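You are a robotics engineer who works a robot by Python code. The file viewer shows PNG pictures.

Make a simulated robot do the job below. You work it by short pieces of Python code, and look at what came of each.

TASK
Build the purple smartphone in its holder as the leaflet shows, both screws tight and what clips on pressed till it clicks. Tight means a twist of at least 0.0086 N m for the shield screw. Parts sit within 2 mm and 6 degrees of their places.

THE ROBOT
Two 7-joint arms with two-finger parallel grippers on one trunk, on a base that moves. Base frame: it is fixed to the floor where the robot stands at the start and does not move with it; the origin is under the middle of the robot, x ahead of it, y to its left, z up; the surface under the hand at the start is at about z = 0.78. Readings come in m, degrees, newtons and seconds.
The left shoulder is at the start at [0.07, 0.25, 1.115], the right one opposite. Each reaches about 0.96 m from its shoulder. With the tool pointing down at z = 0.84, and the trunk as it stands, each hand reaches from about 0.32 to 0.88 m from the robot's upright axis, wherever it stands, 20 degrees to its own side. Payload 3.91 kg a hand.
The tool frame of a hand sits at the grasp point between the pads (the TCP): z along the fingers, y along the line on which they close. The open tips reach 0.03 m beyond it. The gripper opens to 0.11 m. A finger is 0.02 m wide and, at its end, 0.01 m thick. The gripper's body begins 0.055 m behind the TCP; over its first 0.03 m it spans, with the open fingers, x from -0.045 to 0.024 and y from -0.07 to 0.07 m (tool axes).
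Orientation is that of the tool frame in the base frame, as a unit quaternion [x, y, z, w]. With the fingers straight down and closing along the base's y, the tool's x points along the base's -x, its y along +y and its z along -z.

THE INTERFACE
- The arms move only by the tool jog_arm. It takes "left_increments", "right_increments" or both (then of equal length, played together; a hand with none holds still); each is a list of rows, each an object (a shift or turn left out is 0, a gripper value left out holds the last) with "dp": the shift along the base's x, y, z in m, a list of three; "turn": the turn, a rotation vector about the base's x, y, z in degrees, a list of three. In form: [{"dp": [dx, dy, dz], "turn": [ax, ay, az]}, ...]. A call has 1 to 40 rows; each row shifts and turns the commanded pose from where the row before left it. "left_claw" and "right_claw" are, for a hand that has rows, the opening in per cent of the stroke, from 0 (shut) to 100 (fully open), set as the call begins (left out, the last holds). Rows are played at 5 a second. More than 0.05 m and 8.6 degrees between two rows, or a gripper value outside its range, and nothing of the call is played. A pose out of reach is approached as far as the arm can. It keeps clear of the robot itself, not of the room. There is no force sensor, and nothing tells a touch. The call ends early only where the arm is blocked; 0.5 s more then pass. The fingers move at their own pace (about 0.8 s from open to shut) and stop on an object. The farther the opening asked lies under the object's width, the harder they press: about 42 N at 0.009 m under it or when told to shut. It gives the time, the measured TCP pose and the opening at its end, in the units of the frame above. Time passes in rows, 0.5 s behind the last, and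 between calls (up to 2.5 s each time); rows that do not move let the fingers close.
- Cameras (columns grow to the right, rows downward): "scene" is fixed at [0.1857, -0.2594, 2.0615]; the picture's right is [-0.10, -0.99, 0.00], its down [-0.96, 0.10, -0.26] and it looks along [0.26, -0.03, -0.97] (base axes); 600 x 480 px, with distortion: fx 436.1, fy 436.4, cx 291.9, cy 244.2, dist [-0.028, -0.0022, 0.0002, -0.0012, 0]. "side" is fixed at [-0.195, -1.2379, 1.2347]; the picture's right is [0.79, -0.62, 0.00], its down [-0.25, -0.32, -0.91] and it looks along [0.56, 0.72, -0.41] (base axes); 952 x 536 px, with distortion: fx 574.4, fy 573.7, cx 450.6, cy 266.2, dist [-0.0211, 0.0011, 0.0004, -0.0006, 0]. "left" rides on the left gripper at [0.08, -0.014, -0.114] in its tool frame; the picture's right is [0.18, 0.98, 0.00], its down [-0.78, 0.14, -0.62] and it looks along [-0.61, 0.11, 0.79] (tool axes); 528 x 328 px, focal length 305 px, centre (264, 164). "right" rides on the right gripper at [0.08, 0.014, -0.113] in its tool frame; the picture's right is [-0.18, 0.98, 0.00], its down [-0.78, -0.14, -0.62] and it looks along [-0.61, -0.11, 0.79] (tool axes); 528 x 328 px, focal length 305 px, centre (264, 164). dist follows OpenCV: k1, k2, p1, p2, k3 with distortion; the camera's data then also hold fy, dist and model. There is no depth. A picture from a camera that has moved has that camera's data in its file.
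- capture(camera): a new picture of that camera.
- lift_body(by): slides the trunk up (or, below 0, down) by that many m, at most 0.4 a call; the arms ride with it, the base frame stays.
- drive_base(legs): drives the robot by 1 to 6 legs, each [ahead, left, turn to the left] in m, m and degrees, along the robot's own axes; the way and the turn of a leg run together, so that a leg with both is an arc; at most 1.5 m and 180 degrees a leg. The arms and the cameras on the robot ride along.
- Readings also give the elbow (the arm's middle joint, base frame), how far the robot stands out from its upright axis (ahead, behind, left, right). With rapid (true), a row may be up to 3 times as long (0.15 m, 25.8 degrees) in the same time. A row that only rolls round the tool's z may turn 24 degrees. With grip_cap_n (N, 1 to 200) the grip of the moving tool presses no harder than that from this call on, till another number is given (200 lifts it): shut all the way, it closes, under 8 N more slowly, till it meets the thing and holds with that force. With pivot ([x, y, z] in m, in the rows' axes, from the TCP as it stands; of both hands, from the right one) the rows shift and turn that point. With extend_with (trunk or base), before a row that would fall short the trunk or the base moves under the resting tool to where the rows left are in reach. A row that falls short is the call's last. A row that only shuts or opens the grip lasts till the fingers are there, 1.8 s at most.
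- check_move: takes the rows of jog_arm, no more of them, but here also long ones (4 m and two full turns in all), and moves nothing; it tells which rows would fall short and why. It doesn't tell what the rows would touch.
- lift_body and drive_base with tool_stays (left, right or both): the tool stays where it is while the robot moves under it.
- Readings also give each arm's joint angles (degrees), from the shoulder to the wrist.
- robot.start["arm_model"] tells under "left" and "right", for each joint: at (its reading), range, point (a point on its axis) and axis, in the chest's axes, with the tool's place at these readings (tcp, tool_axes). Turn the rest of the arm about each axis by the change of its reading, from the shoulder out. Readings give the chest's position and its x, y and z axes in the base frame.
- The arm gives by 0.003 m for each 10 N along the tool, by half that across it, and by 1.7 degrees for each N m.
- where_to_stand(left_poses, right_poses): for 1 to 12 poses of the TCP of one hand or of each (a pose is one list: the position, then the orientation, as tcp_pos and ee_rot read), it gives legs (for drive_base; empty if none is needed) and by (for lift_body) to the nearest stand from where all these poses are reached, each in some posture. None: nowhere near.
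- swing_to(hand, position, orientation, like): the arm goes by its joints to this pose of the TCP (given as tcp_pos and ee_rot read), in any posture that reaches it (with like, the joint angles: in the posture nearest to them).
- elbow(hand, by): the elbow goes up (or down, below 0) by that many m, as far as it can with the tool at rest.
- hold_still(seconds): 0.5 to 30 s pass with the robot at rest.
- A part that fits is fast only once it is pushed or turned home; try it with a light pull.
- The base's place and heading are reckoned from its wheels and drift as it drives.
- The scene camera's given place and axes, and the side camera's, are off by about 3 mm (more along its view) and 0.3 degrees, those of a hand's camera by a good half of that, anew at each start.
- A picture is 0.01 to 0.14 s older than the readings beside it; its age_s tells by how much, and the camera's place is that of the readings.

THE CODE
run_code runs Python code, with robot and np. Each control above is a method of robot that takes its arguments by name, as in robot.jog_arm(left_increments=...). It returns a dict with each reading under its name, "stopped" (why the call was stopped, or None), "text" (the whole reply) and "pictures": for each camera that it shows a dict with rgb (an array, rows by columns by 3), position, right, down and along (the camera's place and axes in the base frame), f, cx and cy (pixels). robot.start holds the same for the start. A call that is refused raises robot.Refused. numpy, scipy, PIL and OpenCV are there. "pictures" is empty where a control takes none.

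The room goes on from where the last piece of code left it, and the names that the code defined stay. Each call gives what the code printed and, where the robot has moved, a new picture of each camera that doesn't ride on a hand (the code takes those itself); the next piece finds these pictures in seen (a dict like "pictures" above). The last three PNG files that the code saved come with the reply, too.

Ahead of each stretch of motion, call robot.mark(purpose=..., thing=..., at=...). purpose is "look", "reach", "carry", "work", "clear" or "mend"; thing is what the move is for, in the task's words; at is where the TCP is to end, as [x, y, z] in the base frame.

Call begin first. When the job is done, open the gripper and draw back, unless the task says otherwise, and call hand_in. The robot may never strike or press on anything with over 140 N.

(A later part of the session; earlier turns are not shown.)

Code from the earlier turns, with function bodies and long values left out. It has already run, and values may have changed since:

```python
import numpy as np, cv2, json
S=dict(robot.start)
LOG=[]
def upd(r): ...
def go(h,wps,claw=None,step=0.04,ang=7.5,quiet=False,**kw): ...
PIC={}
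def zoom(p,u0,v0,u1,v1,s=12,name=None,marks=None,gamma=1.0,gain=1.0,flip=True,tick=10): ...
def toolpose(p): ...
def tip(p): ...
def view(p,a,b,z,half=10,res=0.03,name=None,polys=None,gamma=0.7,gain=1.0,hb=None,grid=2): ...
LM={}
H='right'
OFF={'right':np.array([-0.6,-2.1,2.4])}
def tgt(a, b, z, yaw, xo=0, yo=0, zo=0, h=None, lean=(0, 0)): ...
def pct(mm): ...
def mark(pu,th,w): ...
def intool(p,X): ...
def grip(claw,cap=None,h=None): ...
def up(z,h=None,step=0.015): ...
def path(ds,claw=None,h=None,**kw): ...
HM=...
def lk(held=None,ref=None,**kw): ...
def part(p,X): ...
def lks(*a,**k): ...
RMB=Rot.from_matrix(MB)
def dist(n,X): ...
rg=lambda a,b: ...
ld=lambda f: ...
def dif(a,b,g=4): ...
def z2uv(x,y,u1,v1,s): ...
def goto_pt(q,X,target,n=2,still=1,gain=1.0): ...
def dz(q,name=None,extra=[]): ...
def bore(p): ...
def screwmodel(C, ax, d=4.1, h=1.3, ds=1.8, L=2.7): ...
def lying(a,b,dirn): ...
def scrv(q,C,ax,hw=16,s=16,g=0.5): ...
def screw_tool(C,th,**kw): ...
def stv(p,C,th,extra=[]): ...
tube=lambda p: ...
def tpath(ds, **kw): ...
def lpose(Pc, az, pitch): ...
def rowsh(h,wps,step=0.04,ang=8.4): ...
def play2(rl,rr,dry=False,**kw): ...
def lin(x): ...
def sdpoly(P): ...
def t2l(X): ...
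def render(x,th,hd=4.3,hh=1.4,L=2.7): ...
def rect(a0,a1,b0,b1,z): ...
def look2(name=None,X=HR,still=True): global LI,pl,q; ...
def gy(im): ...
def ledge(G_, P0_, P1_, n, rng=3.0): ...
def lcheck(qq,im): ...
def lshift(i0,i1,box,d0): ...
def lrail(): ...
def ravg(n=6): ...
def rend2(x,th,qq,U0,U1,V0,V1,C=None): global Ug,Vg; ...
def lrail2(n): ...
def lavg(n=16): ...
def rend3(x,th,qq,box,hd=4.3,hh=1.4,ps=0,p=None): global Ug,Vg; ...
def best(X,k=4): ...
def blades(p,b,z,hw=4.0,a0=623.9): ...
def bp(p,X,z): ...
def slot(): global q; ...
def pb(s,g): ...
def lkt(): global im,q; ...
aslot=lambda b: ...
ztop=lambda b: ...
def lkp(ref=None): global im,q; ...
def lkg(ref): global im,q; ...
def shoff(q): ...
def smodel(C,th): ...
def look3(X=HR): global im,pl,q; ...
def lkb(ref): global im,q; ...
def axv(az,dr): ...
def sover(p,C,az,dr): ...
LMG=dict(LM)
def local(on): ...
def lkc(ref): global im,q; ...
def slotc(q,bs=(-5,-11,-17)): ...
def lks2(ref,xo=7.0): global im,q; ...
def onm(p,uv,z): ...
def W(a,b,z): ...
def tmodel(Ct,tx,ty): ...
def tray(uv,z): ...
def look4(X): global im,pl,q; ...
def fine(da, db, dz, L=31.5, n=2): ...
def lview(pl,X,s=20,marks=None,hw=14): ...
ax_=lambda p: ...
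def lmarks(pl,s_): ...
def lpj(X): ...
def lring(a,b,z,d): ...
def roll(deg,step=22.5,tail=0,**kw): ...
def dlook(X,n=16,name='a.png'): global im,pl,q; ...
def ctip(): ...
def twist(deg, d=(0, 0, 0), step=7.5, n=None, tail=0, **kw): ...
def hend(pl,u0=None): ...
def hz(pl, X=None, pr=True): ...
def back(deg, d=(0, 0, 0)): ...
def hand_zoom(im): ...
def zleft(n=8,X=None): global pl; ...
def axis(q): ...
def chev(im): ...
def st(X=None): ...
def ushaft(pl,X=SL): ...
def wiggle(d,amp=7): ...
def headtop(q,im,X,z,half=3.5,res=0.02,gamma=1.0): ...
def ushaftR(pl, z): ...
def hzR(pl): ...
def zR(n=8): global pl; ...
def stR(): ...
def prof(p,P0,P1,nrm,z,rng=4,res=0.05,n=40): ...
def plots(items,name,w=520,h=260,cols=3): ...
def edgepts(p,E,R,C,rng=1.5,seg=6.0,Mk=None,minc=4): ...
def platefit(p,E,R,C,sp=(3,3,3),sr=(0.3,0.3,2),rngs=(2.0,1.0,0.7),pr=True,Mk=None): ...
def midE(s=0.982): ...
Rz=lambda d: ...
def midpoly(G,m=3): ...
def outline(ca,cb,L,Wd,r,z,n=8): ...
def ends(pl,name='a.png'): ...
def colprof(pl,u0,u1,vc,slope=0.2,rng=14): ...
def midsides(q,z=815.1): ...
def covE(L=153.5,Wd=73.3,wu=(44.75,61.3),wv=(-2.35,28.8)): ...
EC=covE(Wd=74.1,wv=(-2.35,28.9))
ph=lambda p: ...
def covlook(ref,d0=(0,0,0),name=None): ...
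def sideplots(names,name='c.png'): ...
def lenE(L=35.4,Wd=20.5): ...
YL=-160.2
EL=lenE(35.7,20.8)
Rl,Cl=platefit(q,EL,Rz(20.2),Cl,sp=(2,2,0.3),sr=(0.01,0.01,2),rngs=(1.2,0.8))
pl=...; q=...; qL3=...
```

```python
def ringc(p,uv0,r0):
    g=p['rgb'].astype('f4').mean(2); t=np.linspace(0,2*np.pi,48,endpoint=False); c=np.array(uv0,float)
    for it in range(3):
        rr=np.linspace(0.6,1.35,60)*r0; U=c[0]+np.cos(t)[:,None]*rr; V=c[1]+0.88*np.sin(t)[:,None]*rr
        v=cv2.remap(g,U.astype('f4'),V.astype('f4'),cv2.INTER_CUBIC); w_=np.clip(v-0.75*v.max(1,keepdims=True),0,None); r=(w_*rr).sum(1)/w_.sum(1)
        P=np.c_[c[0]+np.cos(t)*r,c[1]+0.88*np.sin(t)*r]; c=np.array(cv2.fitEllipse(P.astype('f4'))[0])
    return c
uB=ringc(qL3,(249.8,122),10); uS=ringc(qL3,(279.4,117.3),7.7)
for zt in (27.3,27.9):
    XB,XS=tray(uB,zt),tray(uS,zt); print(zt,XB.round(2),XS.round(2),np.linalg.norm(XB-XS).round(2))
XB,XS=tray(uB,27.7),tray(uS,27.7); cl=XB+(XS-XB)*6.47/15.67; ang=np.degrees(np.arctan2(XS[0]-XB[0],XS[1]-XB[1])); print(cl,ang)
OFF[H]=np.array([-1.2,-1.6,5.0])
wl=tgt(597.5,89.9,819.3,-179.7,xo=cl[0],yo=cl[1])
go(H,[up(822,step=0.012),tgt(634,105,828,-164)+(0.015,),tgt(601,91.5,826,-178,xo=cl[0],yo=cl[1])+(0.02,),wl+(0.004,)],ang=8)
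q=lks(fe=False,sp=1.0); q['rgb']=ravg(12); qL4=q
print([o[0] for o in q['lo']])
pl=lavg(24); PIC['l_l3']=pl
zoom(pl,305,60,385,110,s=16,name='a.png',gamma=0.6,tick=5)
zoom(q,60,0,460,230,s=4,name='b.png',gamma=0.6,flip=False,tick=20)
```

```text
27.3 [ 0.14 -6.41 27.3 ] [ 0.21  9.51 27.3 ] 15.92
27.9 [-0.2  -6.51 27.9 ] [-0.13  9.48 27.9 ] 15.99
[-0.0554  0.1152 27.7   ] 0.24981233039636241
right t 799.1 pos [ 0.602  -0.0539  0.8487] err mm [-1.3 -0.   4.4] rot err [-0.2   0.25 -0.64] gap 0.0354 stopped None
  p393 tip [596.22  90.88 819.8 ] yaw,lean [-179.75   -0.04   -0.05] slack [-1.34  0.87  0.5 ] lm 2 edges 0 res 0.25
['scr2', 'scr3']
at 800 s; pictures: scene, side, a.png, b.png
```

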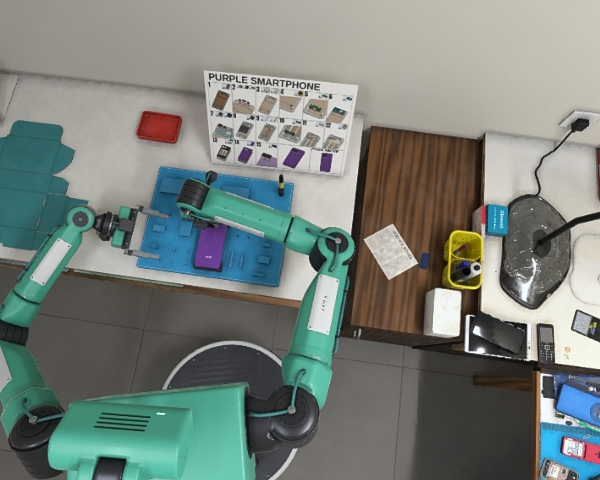

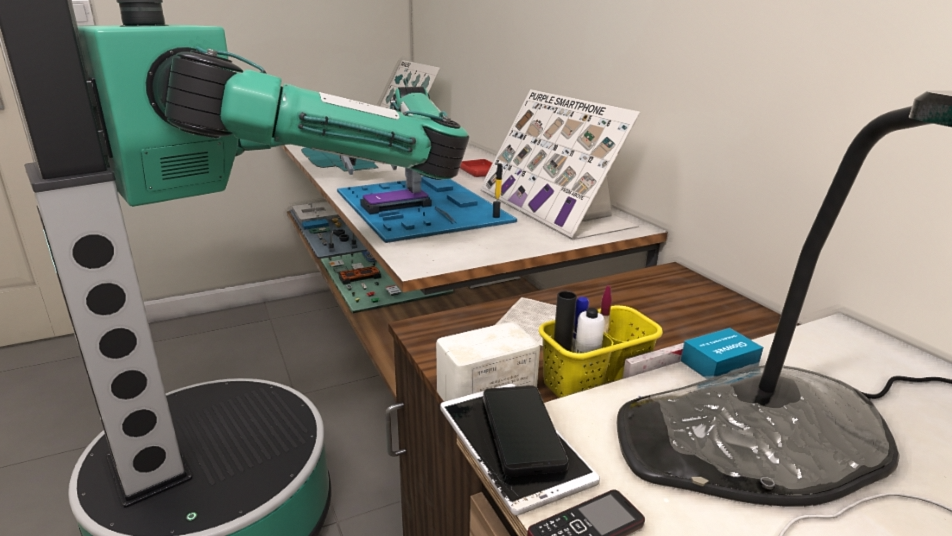

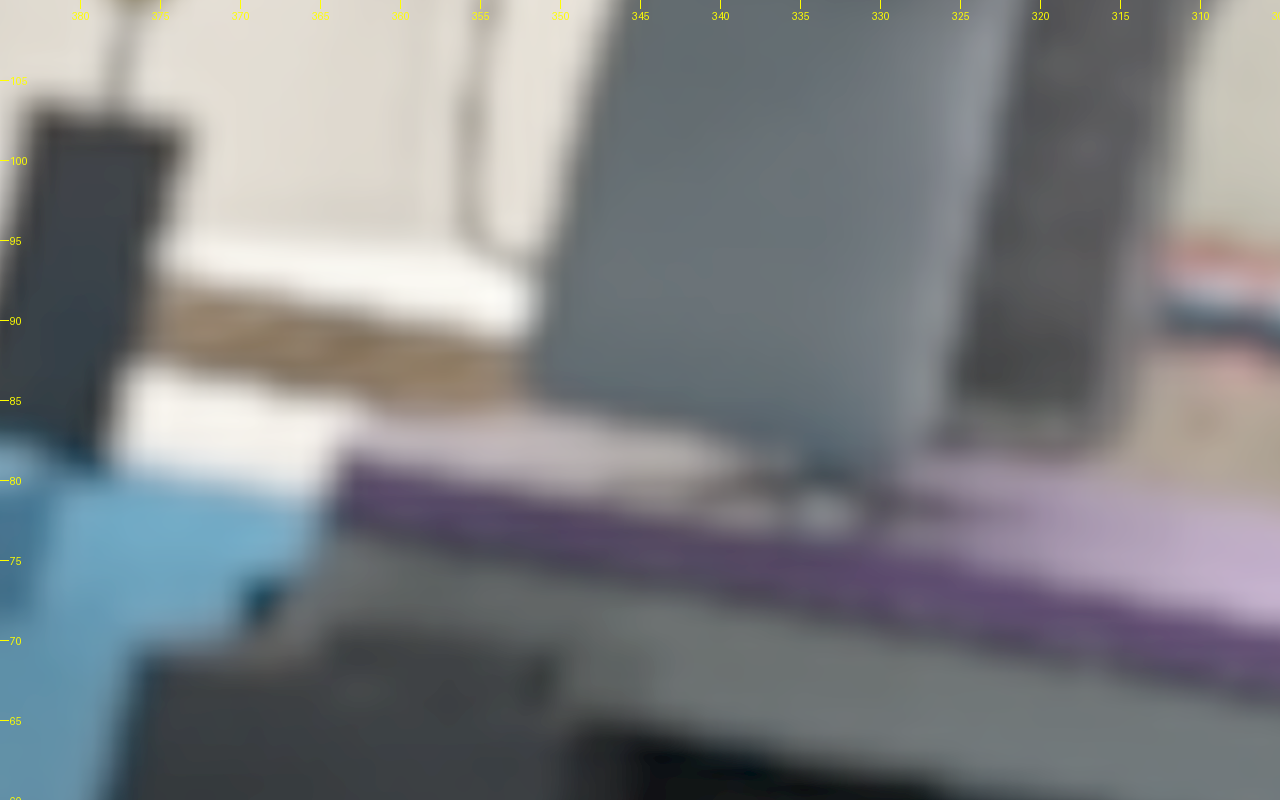

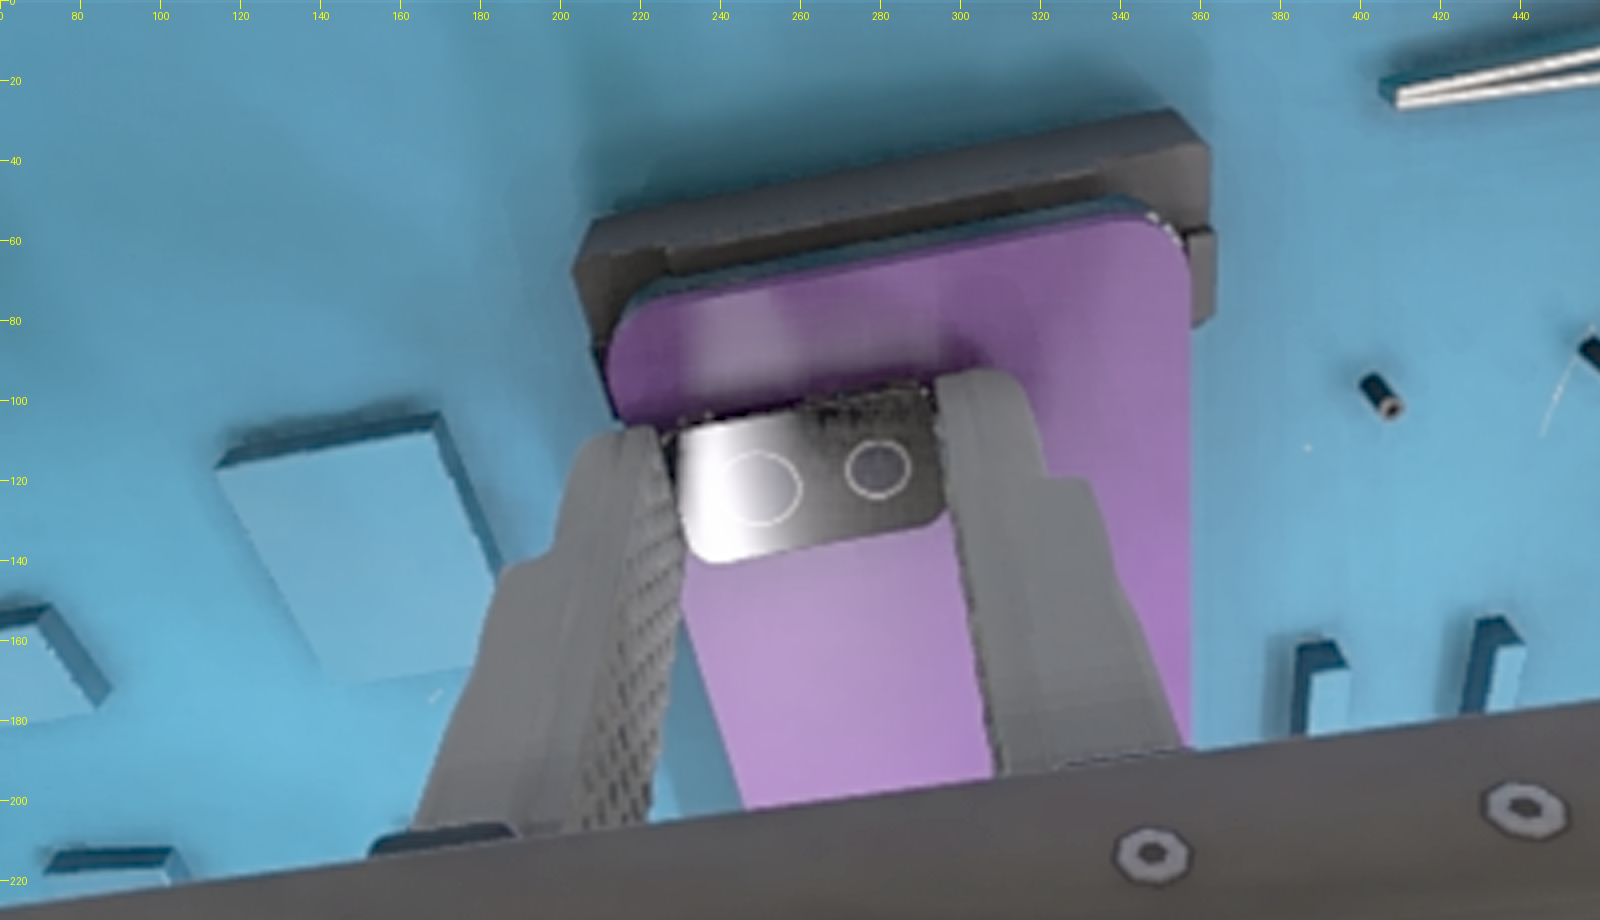

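```python
q['rgb']=ravg(24)
def covedges(q,z=816.0,plot=None):
    it=[]
    for nm,P0,P1,n in [('T b60-95',(621.3,60),(621.3,95),(1,0)),('T b50-60',(621.3,50),(621.3,60),(1,0)),('T b95-102',(621.3,95),(621.3,102),(1,0)),('R a570-595',(570,39.3),(595,39.3),(0,-1)),('R a548-565',(548,39.3),(565,39.3),(0,-1)),('L a535-555',(535,113.2),(555,113.2),(0,1)),('L a607-611',(608,113.4),(611,113.4),(0,1))]:
        s,v=prof(q,P0,P1,n,z,rng=4); it.append((nm+' %s'%(P0,),s,v))
    plots(it,plot or 'c.png')
covedges(q)
view(q,590,76,816,half=45,hb=48,res=0.08,name='b.png',grid=5,gamma=0.55)
ECo=[e for e in EC if e[0] in('L','R')]
Rk,Ck=platefit(q,ECo,Rz(0.3),(544.55,76.2,816),sp=(0.01,2,2),sr=(0.1,0.1,1),rngs=(2.0,1.0))
print('tip',tip(q))
```

```text
plate centre [544.55  76.23 816.04] rot [ 0.   -0.    0.64] sd [0.01 0.05 0.16 0.1  0.1  0.08] n 15
    {'L': -0.02, 'R': 0.0}
tip [596.2167  90.8811 819.7971]
at 800 s; pictures: c.png, b.png
```

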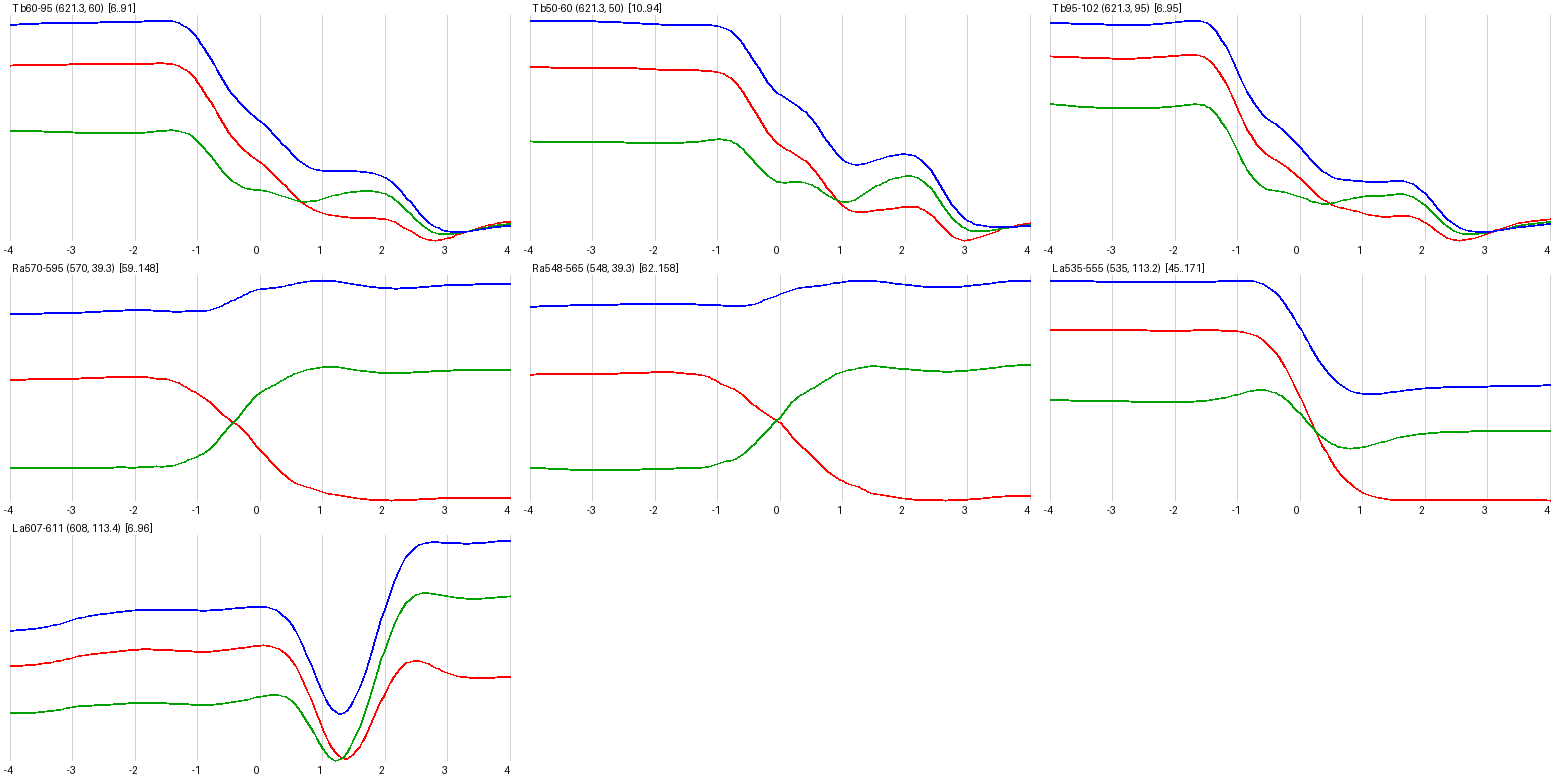

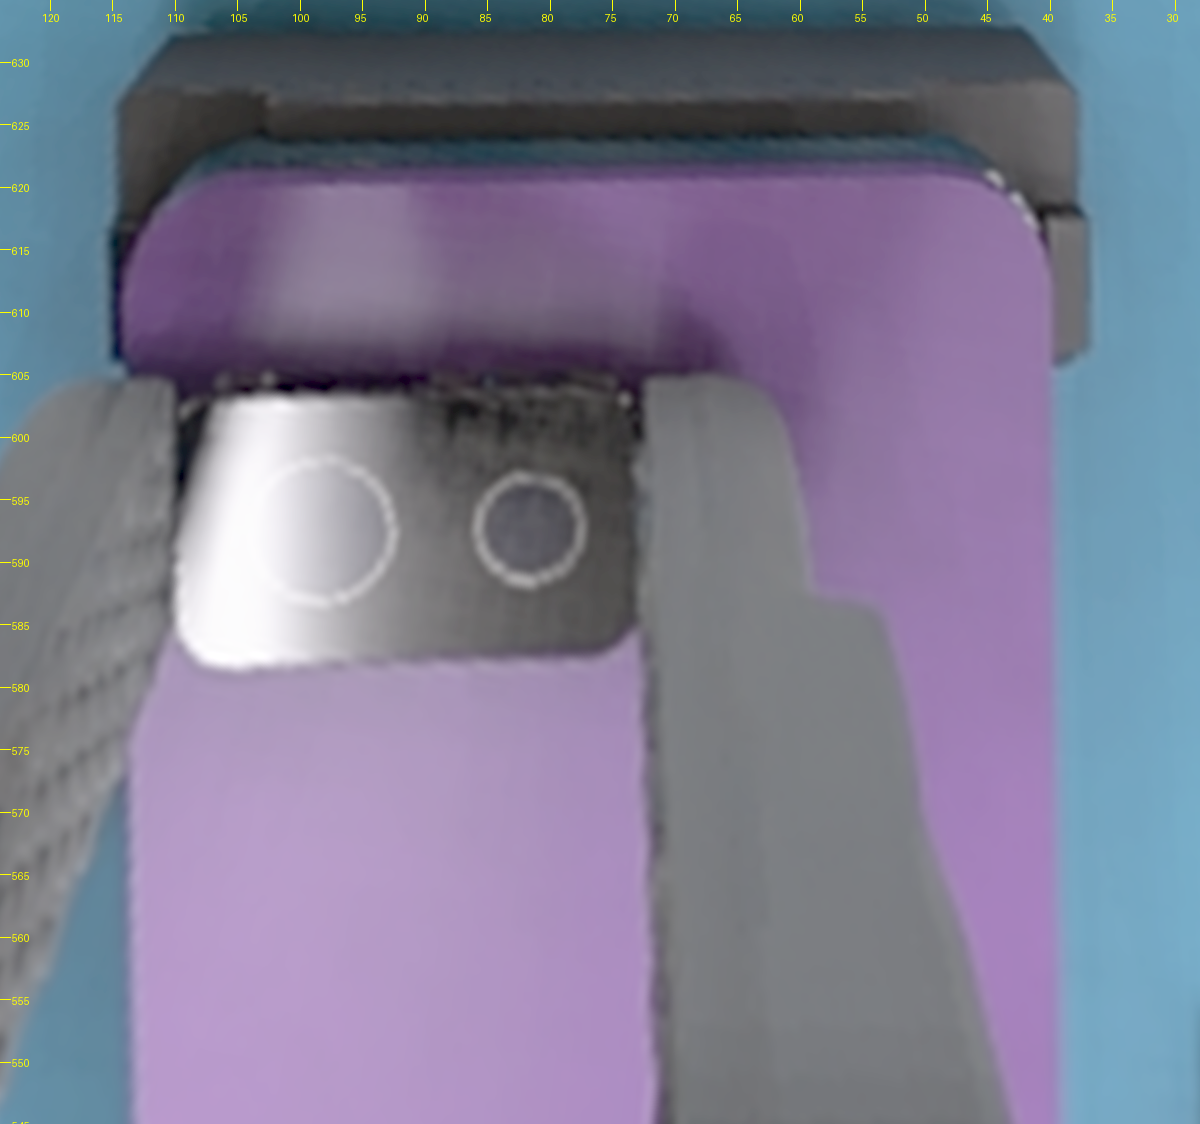

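```python
def lenlook(d0):
    q=lks(fe=False,sp=1.0,d0=d0); q['rgb']=ravg(16)
    Rk,Ck=platefit(q,ECo,Rz(0.6),(544.55,76.2,816),sp=(0.01,2,2),sr=(0.1,0.1,1),rngs=(2.0,1.0))
    s,v=prof(q,(620.5,82),(620.5,98),(1,0),Ck[2],rng=3); g=-np.gradient(v[:,1]); aT=620.5+s[g[:80].argmax()]
    rot=Rk.as_rotvec(degrees=True)[2]; Wc=np.array([aT-23.75,Ck[1]+52.5*np.radians(rot)+13.5,Ck[2]])
    print(' window',Wc.round(2),'rot',round(rot,2),'part',part(q,cl).round(2),'err',(Wc-part(q,cl)).round(2),'tips above cover',round(tip(q)[2]+0.85-Ck[2],2),'gap',S['right_finger_gap'])
    return q,Wc
path([(0.55,-0.45,-1.2,0.1),(0,0,-1.4)])
q,Wc=lenlook((-1.3,0.8,0.5)); qL5=q
pl=lavg(24); PIC['l_l4']=pl
zoom(pl,305,60,385,110,s=16,name='a.png',gamma=0.6,tick=5)
view(q,595,85,Wc[2]+2.5,half=32,hb=36,res=0.06,name='b.png',grid=5,gamma=0.55)
```

```text
p394 tip [597.04  90.31 817.4 ] yaw,lean [-179.71   -0.03   -0.1 ] slack [-1.06  0.74  0.7 ] lm 2 edges 0 res 0.42
 plate centre [544.55  76.35 816.44] rot [ 0.   -0.    0.67] sd [0.01 0.05 0.15 0.1  0.1  0.09] n 14
    {'L': 0.0, 'R': -0.01}
 window [596.65  90.46 816.44] rot 0.67 part [596.99  90.2  819.7 ] err [-0.34  0.26 -3.26] tips above cover 1.81 gap 0.0354
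at 801 s; pictures: scene, side, a.png, b.png
```

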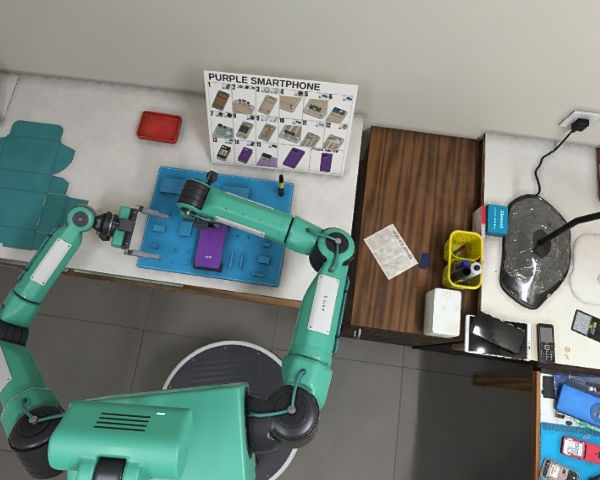

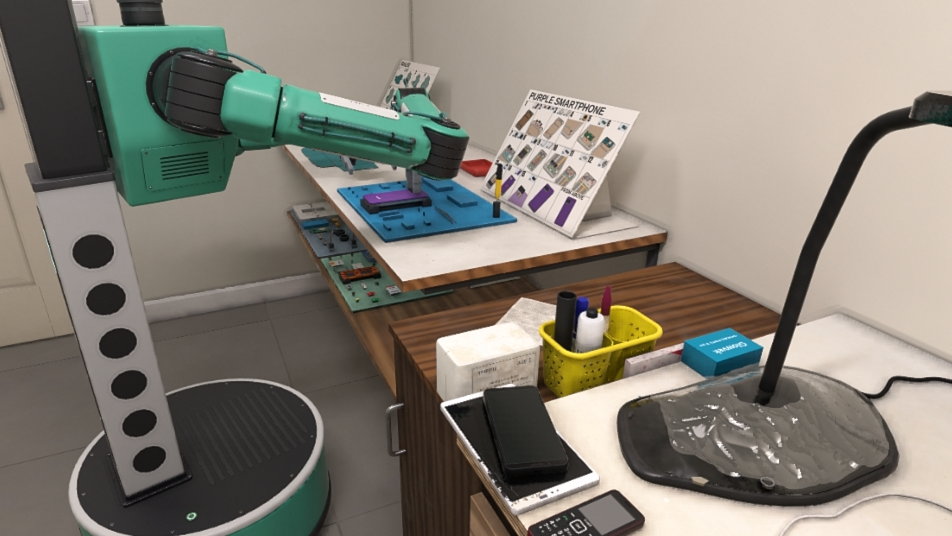

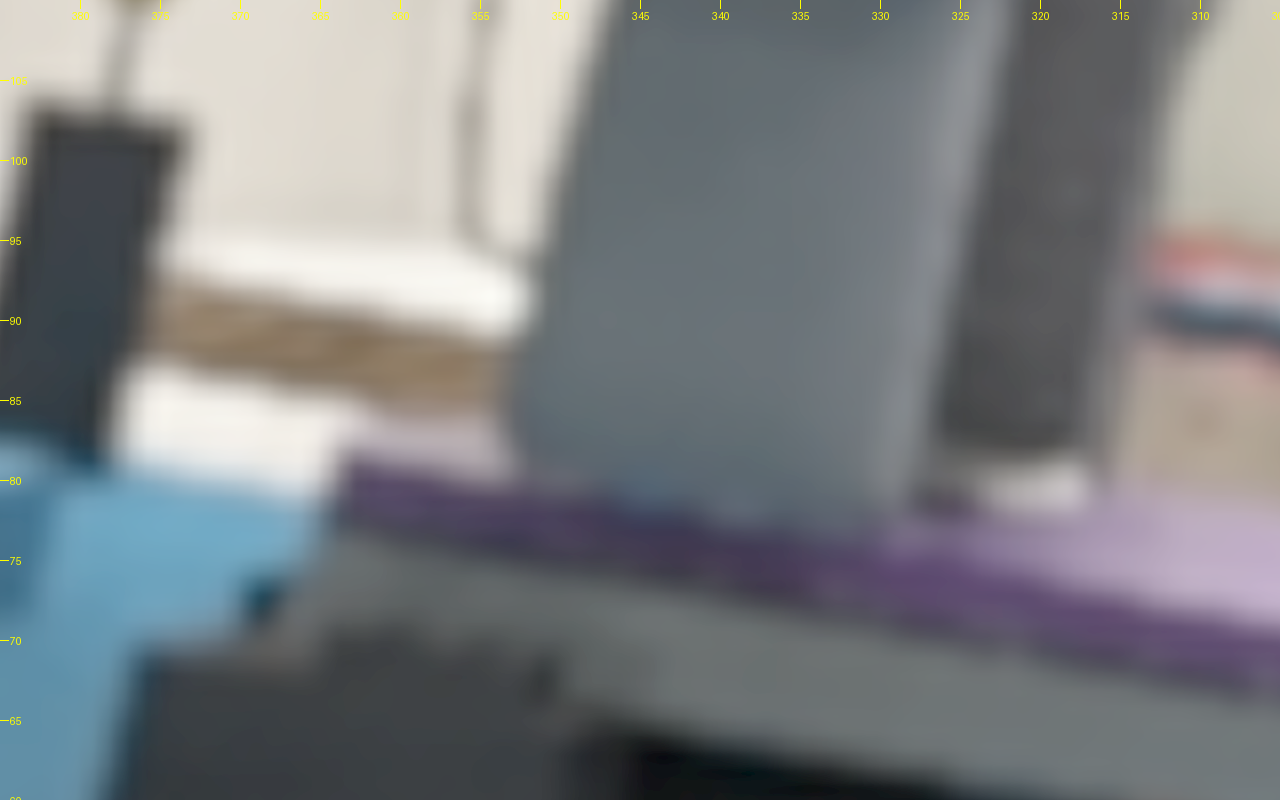

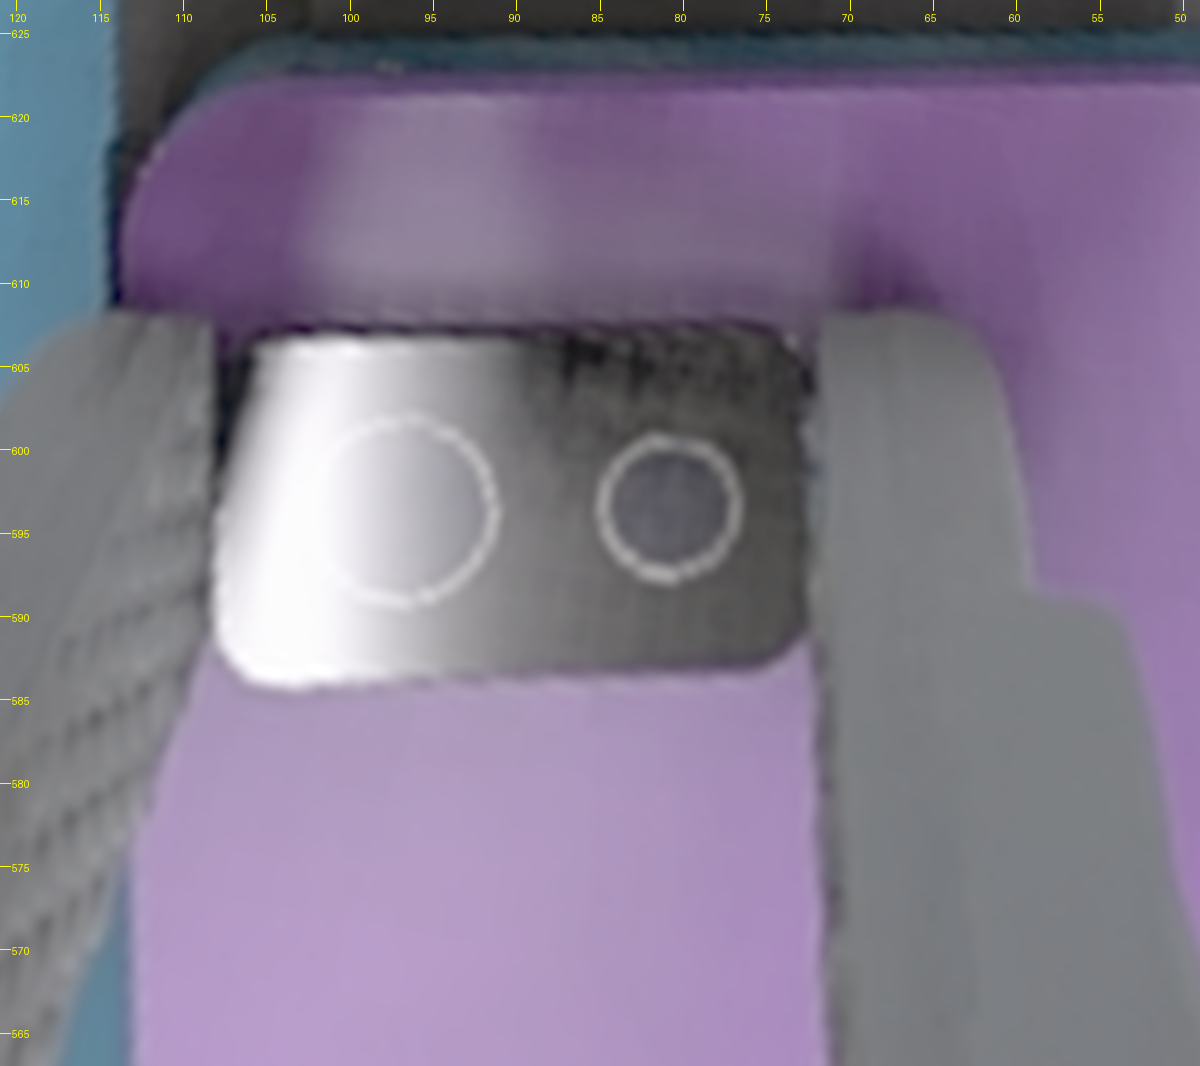

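```python
path([(-0.15,0.1,-1.0),(0,0,-1.0),(0,0,-1.1),(0,0,-1.1)])
q,Wc=lenlook((-1.1,0.7,3.0)); qL6=q
uS2=ringc(q,uS,7.7); print(uS,uS2)
pl=lavg(24); PIC['l_l5']=pl
zoom(pl,305,60,385,110,s=16,name='a.png',gamma=0.6,tick=5)
view(q,595,85,Wc[2]+1.3,half=32,hb=36,res=0.06,name='b.png',grid=5,gamma=0.55)
```

```text
p395 tip [596.67  89.79 815.9 ] yaw,lean [-179.65   -0.02   -0.05] slack [-1.29  0.13  3.4 ] lm 2 edges 0 res 0.18
 plate centre [544.55  75.95 815.51] rot [-0.   -0.    0.72] sd [0.01 0.05 0.15 0.1  0.1  0.09] n 14
    {'L': 0.0, 'R': -0.0}
 window [596.35  90.11 815.51] rot 0.72 part [596.61  89.68 818.2 ] err [-0.26  0.43 -2.69] tips above cover 1.24 gap 0.0354
[279.5205 117.2821] [279.5166 117.2959]
at 802 s; pictures: scene, side, a.png, b.png
```

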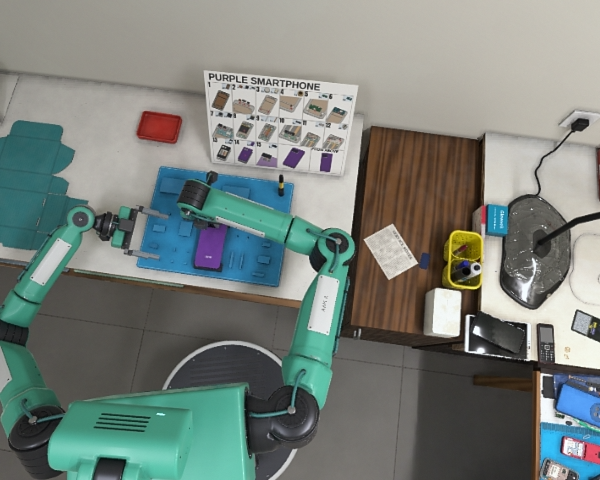

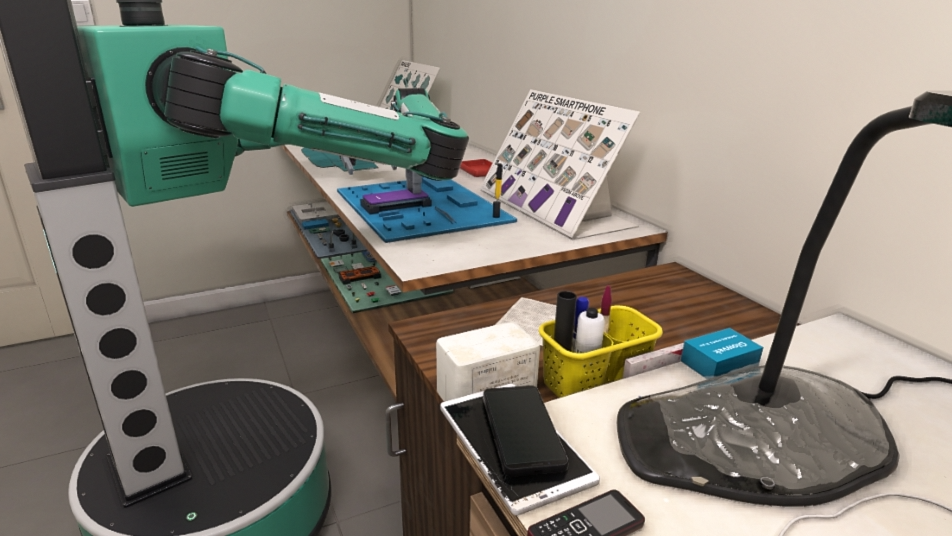

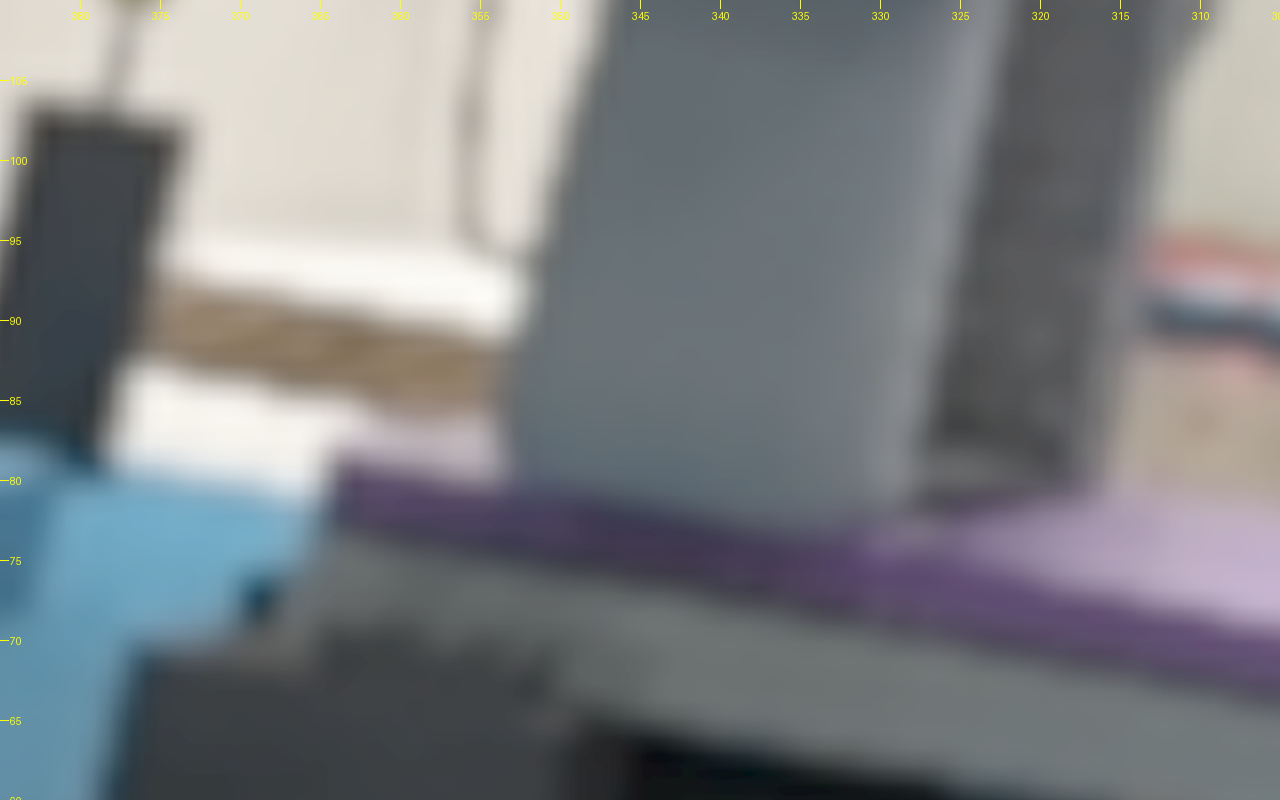

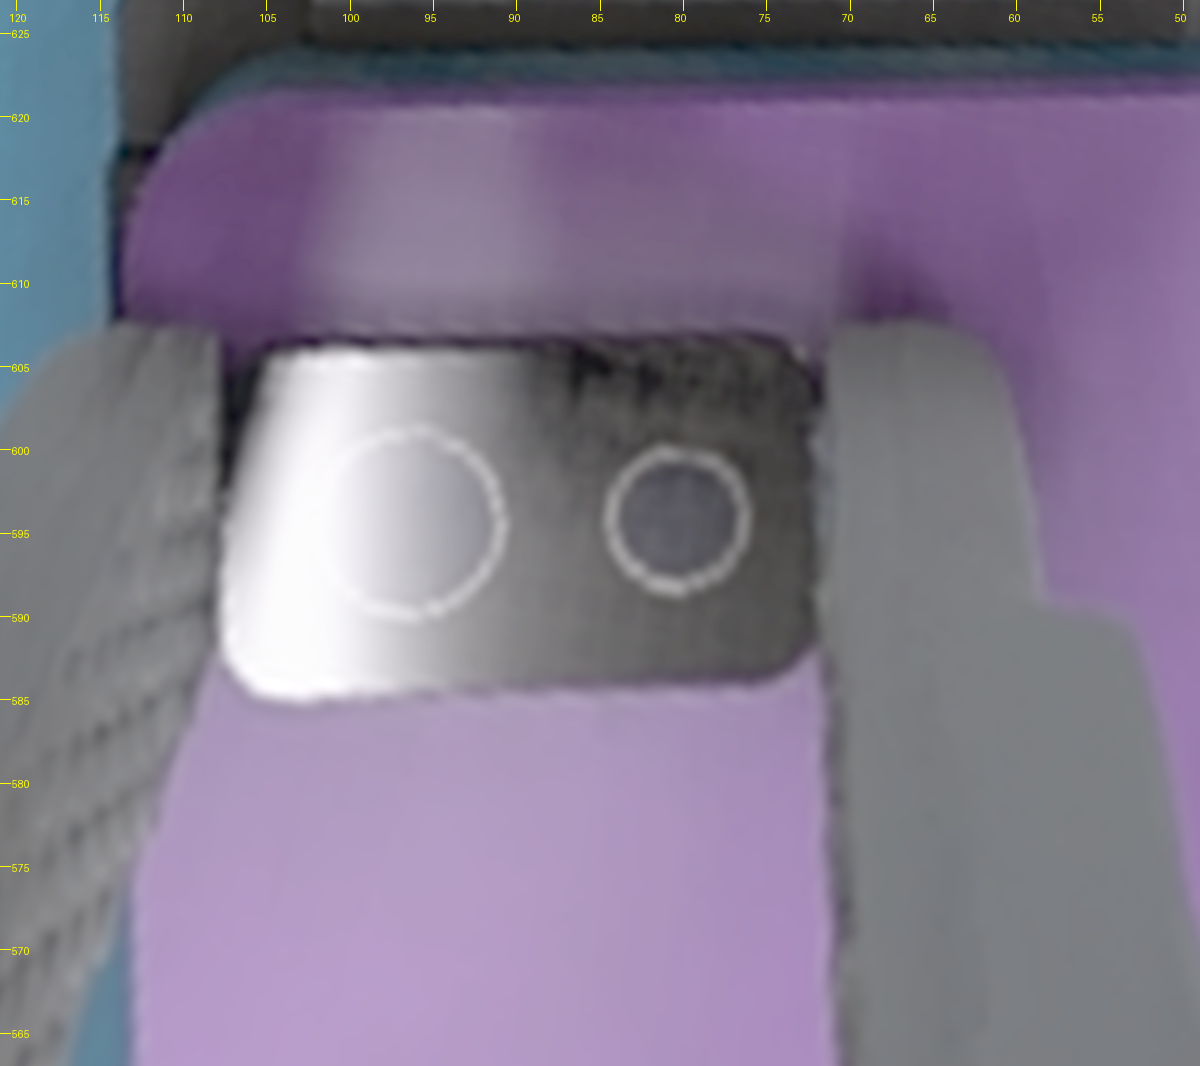

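```python
mark('work','lens cover',tgt(597.5,89.9,813,-179.7))
path([(0,0,1.5),(0,0,1.3)],claw=pct(40.5),grip_cap_n=30)
path([(0,0,2.5),(0,0,3.0)])
path([(0,0,0),(0,0,0)],claw=pct(16))
q,Wc=lenlook((-1.1,0.4,0.5)); qL7=q
pl=lavg(30); PIC['l_l6']=pl
zoom(pl,305,60,385,110,s=16,name='a.png',gamma=0.6,tick=5)
view(q,595,85,Wc[2]+1.3,half=32,hb=36,res=0.06,name='b.png',grid=5,gamma=0.55)
```

```text
p396 tip [597.51  89.57 820.86] yaw,lean [-179.74    0.01   -0.  ] slack [-0.45 -0.1   0.06] lm 2 edges 0 res 0.89
 plate centre [544.55  75.89 815.75] rot [-0.    0.    0.35] sd [0.01 0.09 0.25 0.1  0.1  0.09] n 12
    {'L': -0.0, 'R': -0.0}
 window [596.9   89.71 815.75] rot 0.35 part [597.45  89.45 823.16] err [-0.55  0.26 -7.41] tips above cover 5.96 gap 0.0152
at 806 s; pictures: scene, side, a.png, b.png
```

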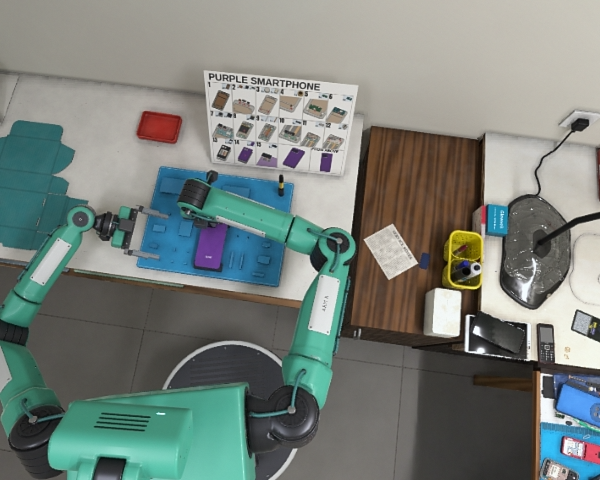

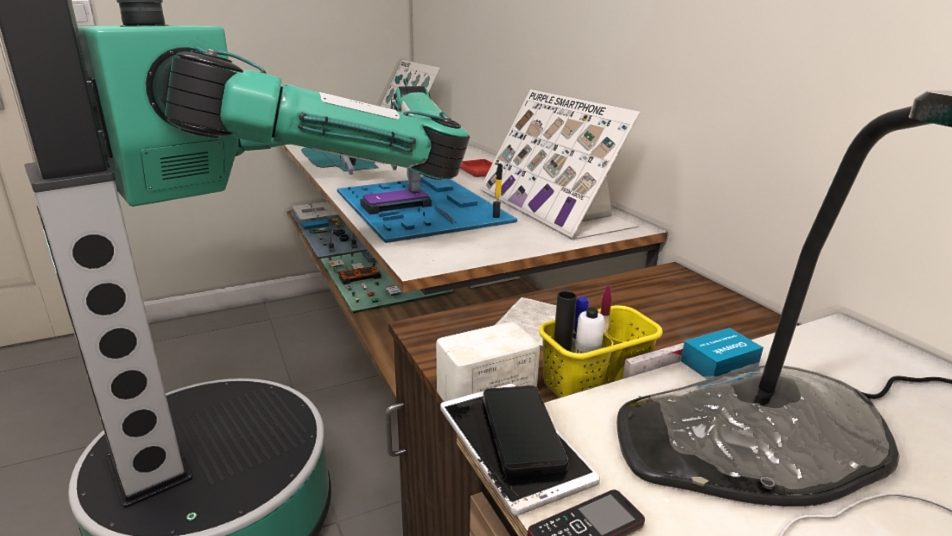

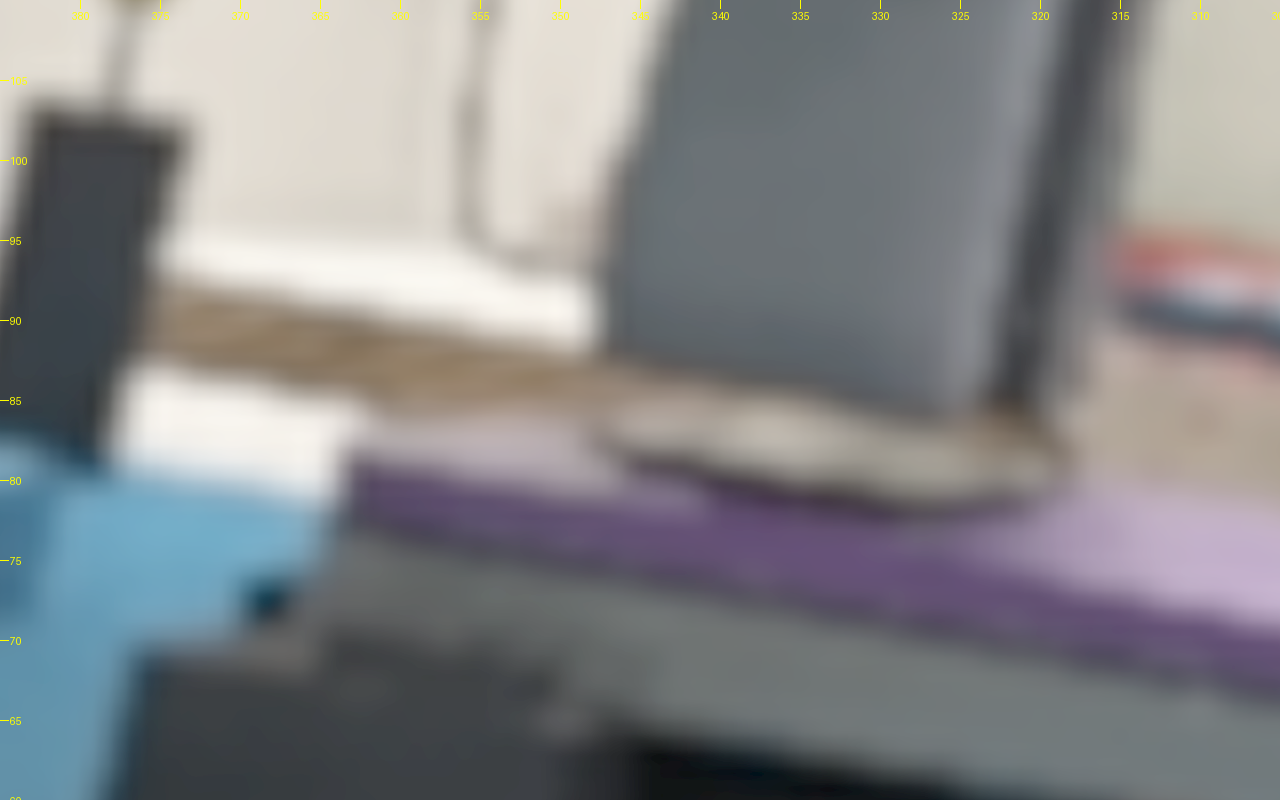

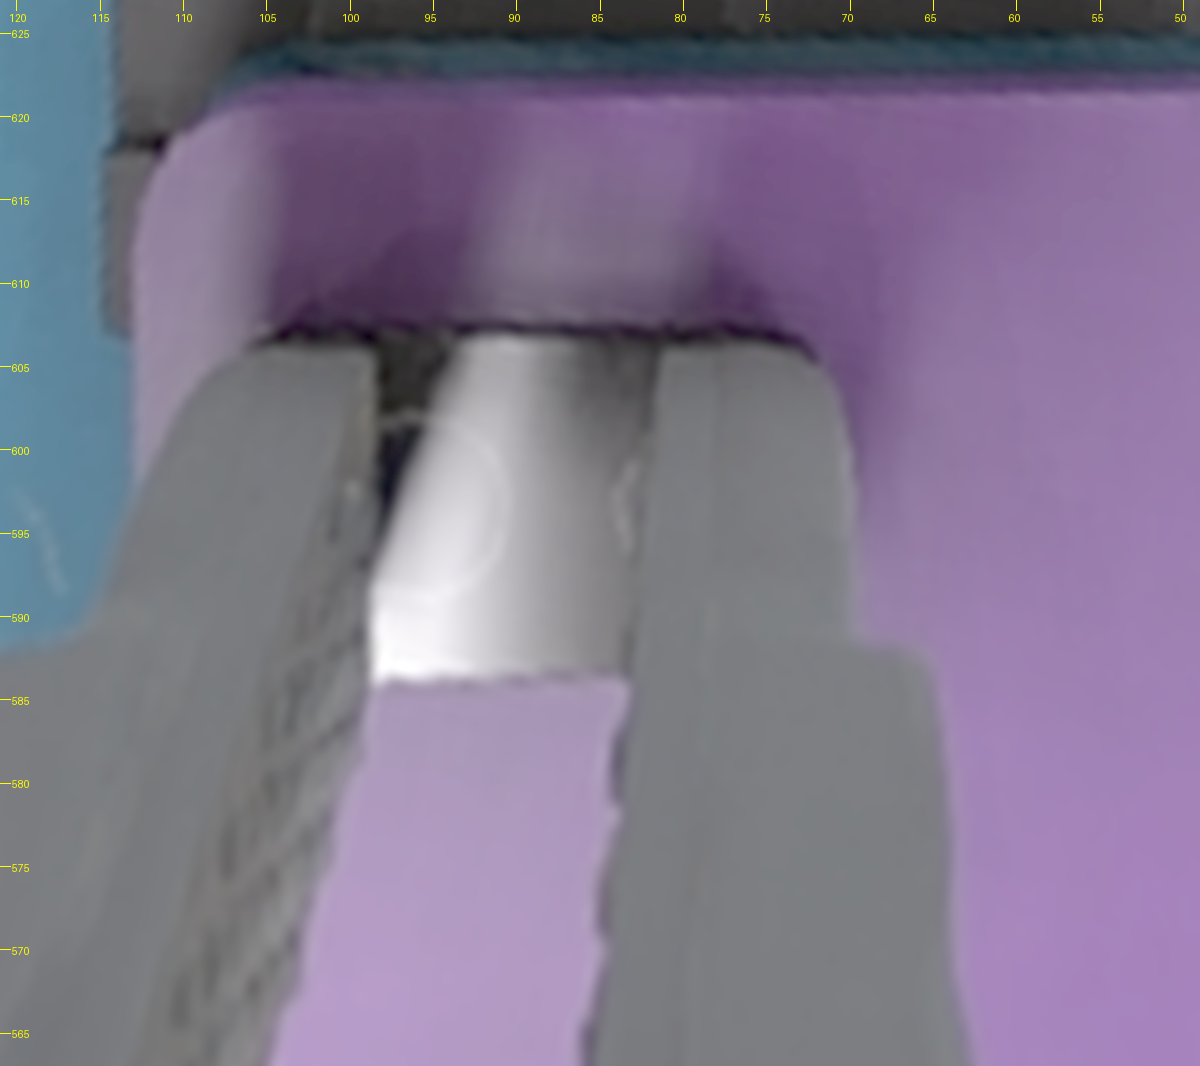

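```python
path([(-0.3,0.1,-2.2),(0,0,-1.8),(0,0,-1.9),(0,0,-1.9),(0,0,-1.8)])
q,Wc=lenlook((-0.6,0.0,5.5)); qL8=q
pl=lavg(30); PIC['l_l7']=pl
zoom(pl,305,60,385,110,s=16,name='a.png',gamma=0.6,tick=5)
view(q,595,85,Wc[2]+1.3,half=32,hb=36,res=0.06,name='b.png',grid=5,gamma=0.55)
```

```text
p397 tip [597.25  90.22 816.35] yaw,lean [-179.77   -0.01   -0.02] slack [-0.41  0.45  5.15] lm 2 edges 0 res 0.63
 plate centre [544.55  75.98 816.09] rot [-0.   -0.    0.26] sd [0.01 0.48 1.95 0.1  0.1  0.1 ] n 11
    {'R': 0.0}
 window [597.35  89.71 816.09] rot 0.26 part [597.19  90.1  818.65] err [ 0.16 -0.39 -2.56] tips above cover 1.11 gap 0.0151
at 807 s; pictures: scene, side, a.png, b.png
```

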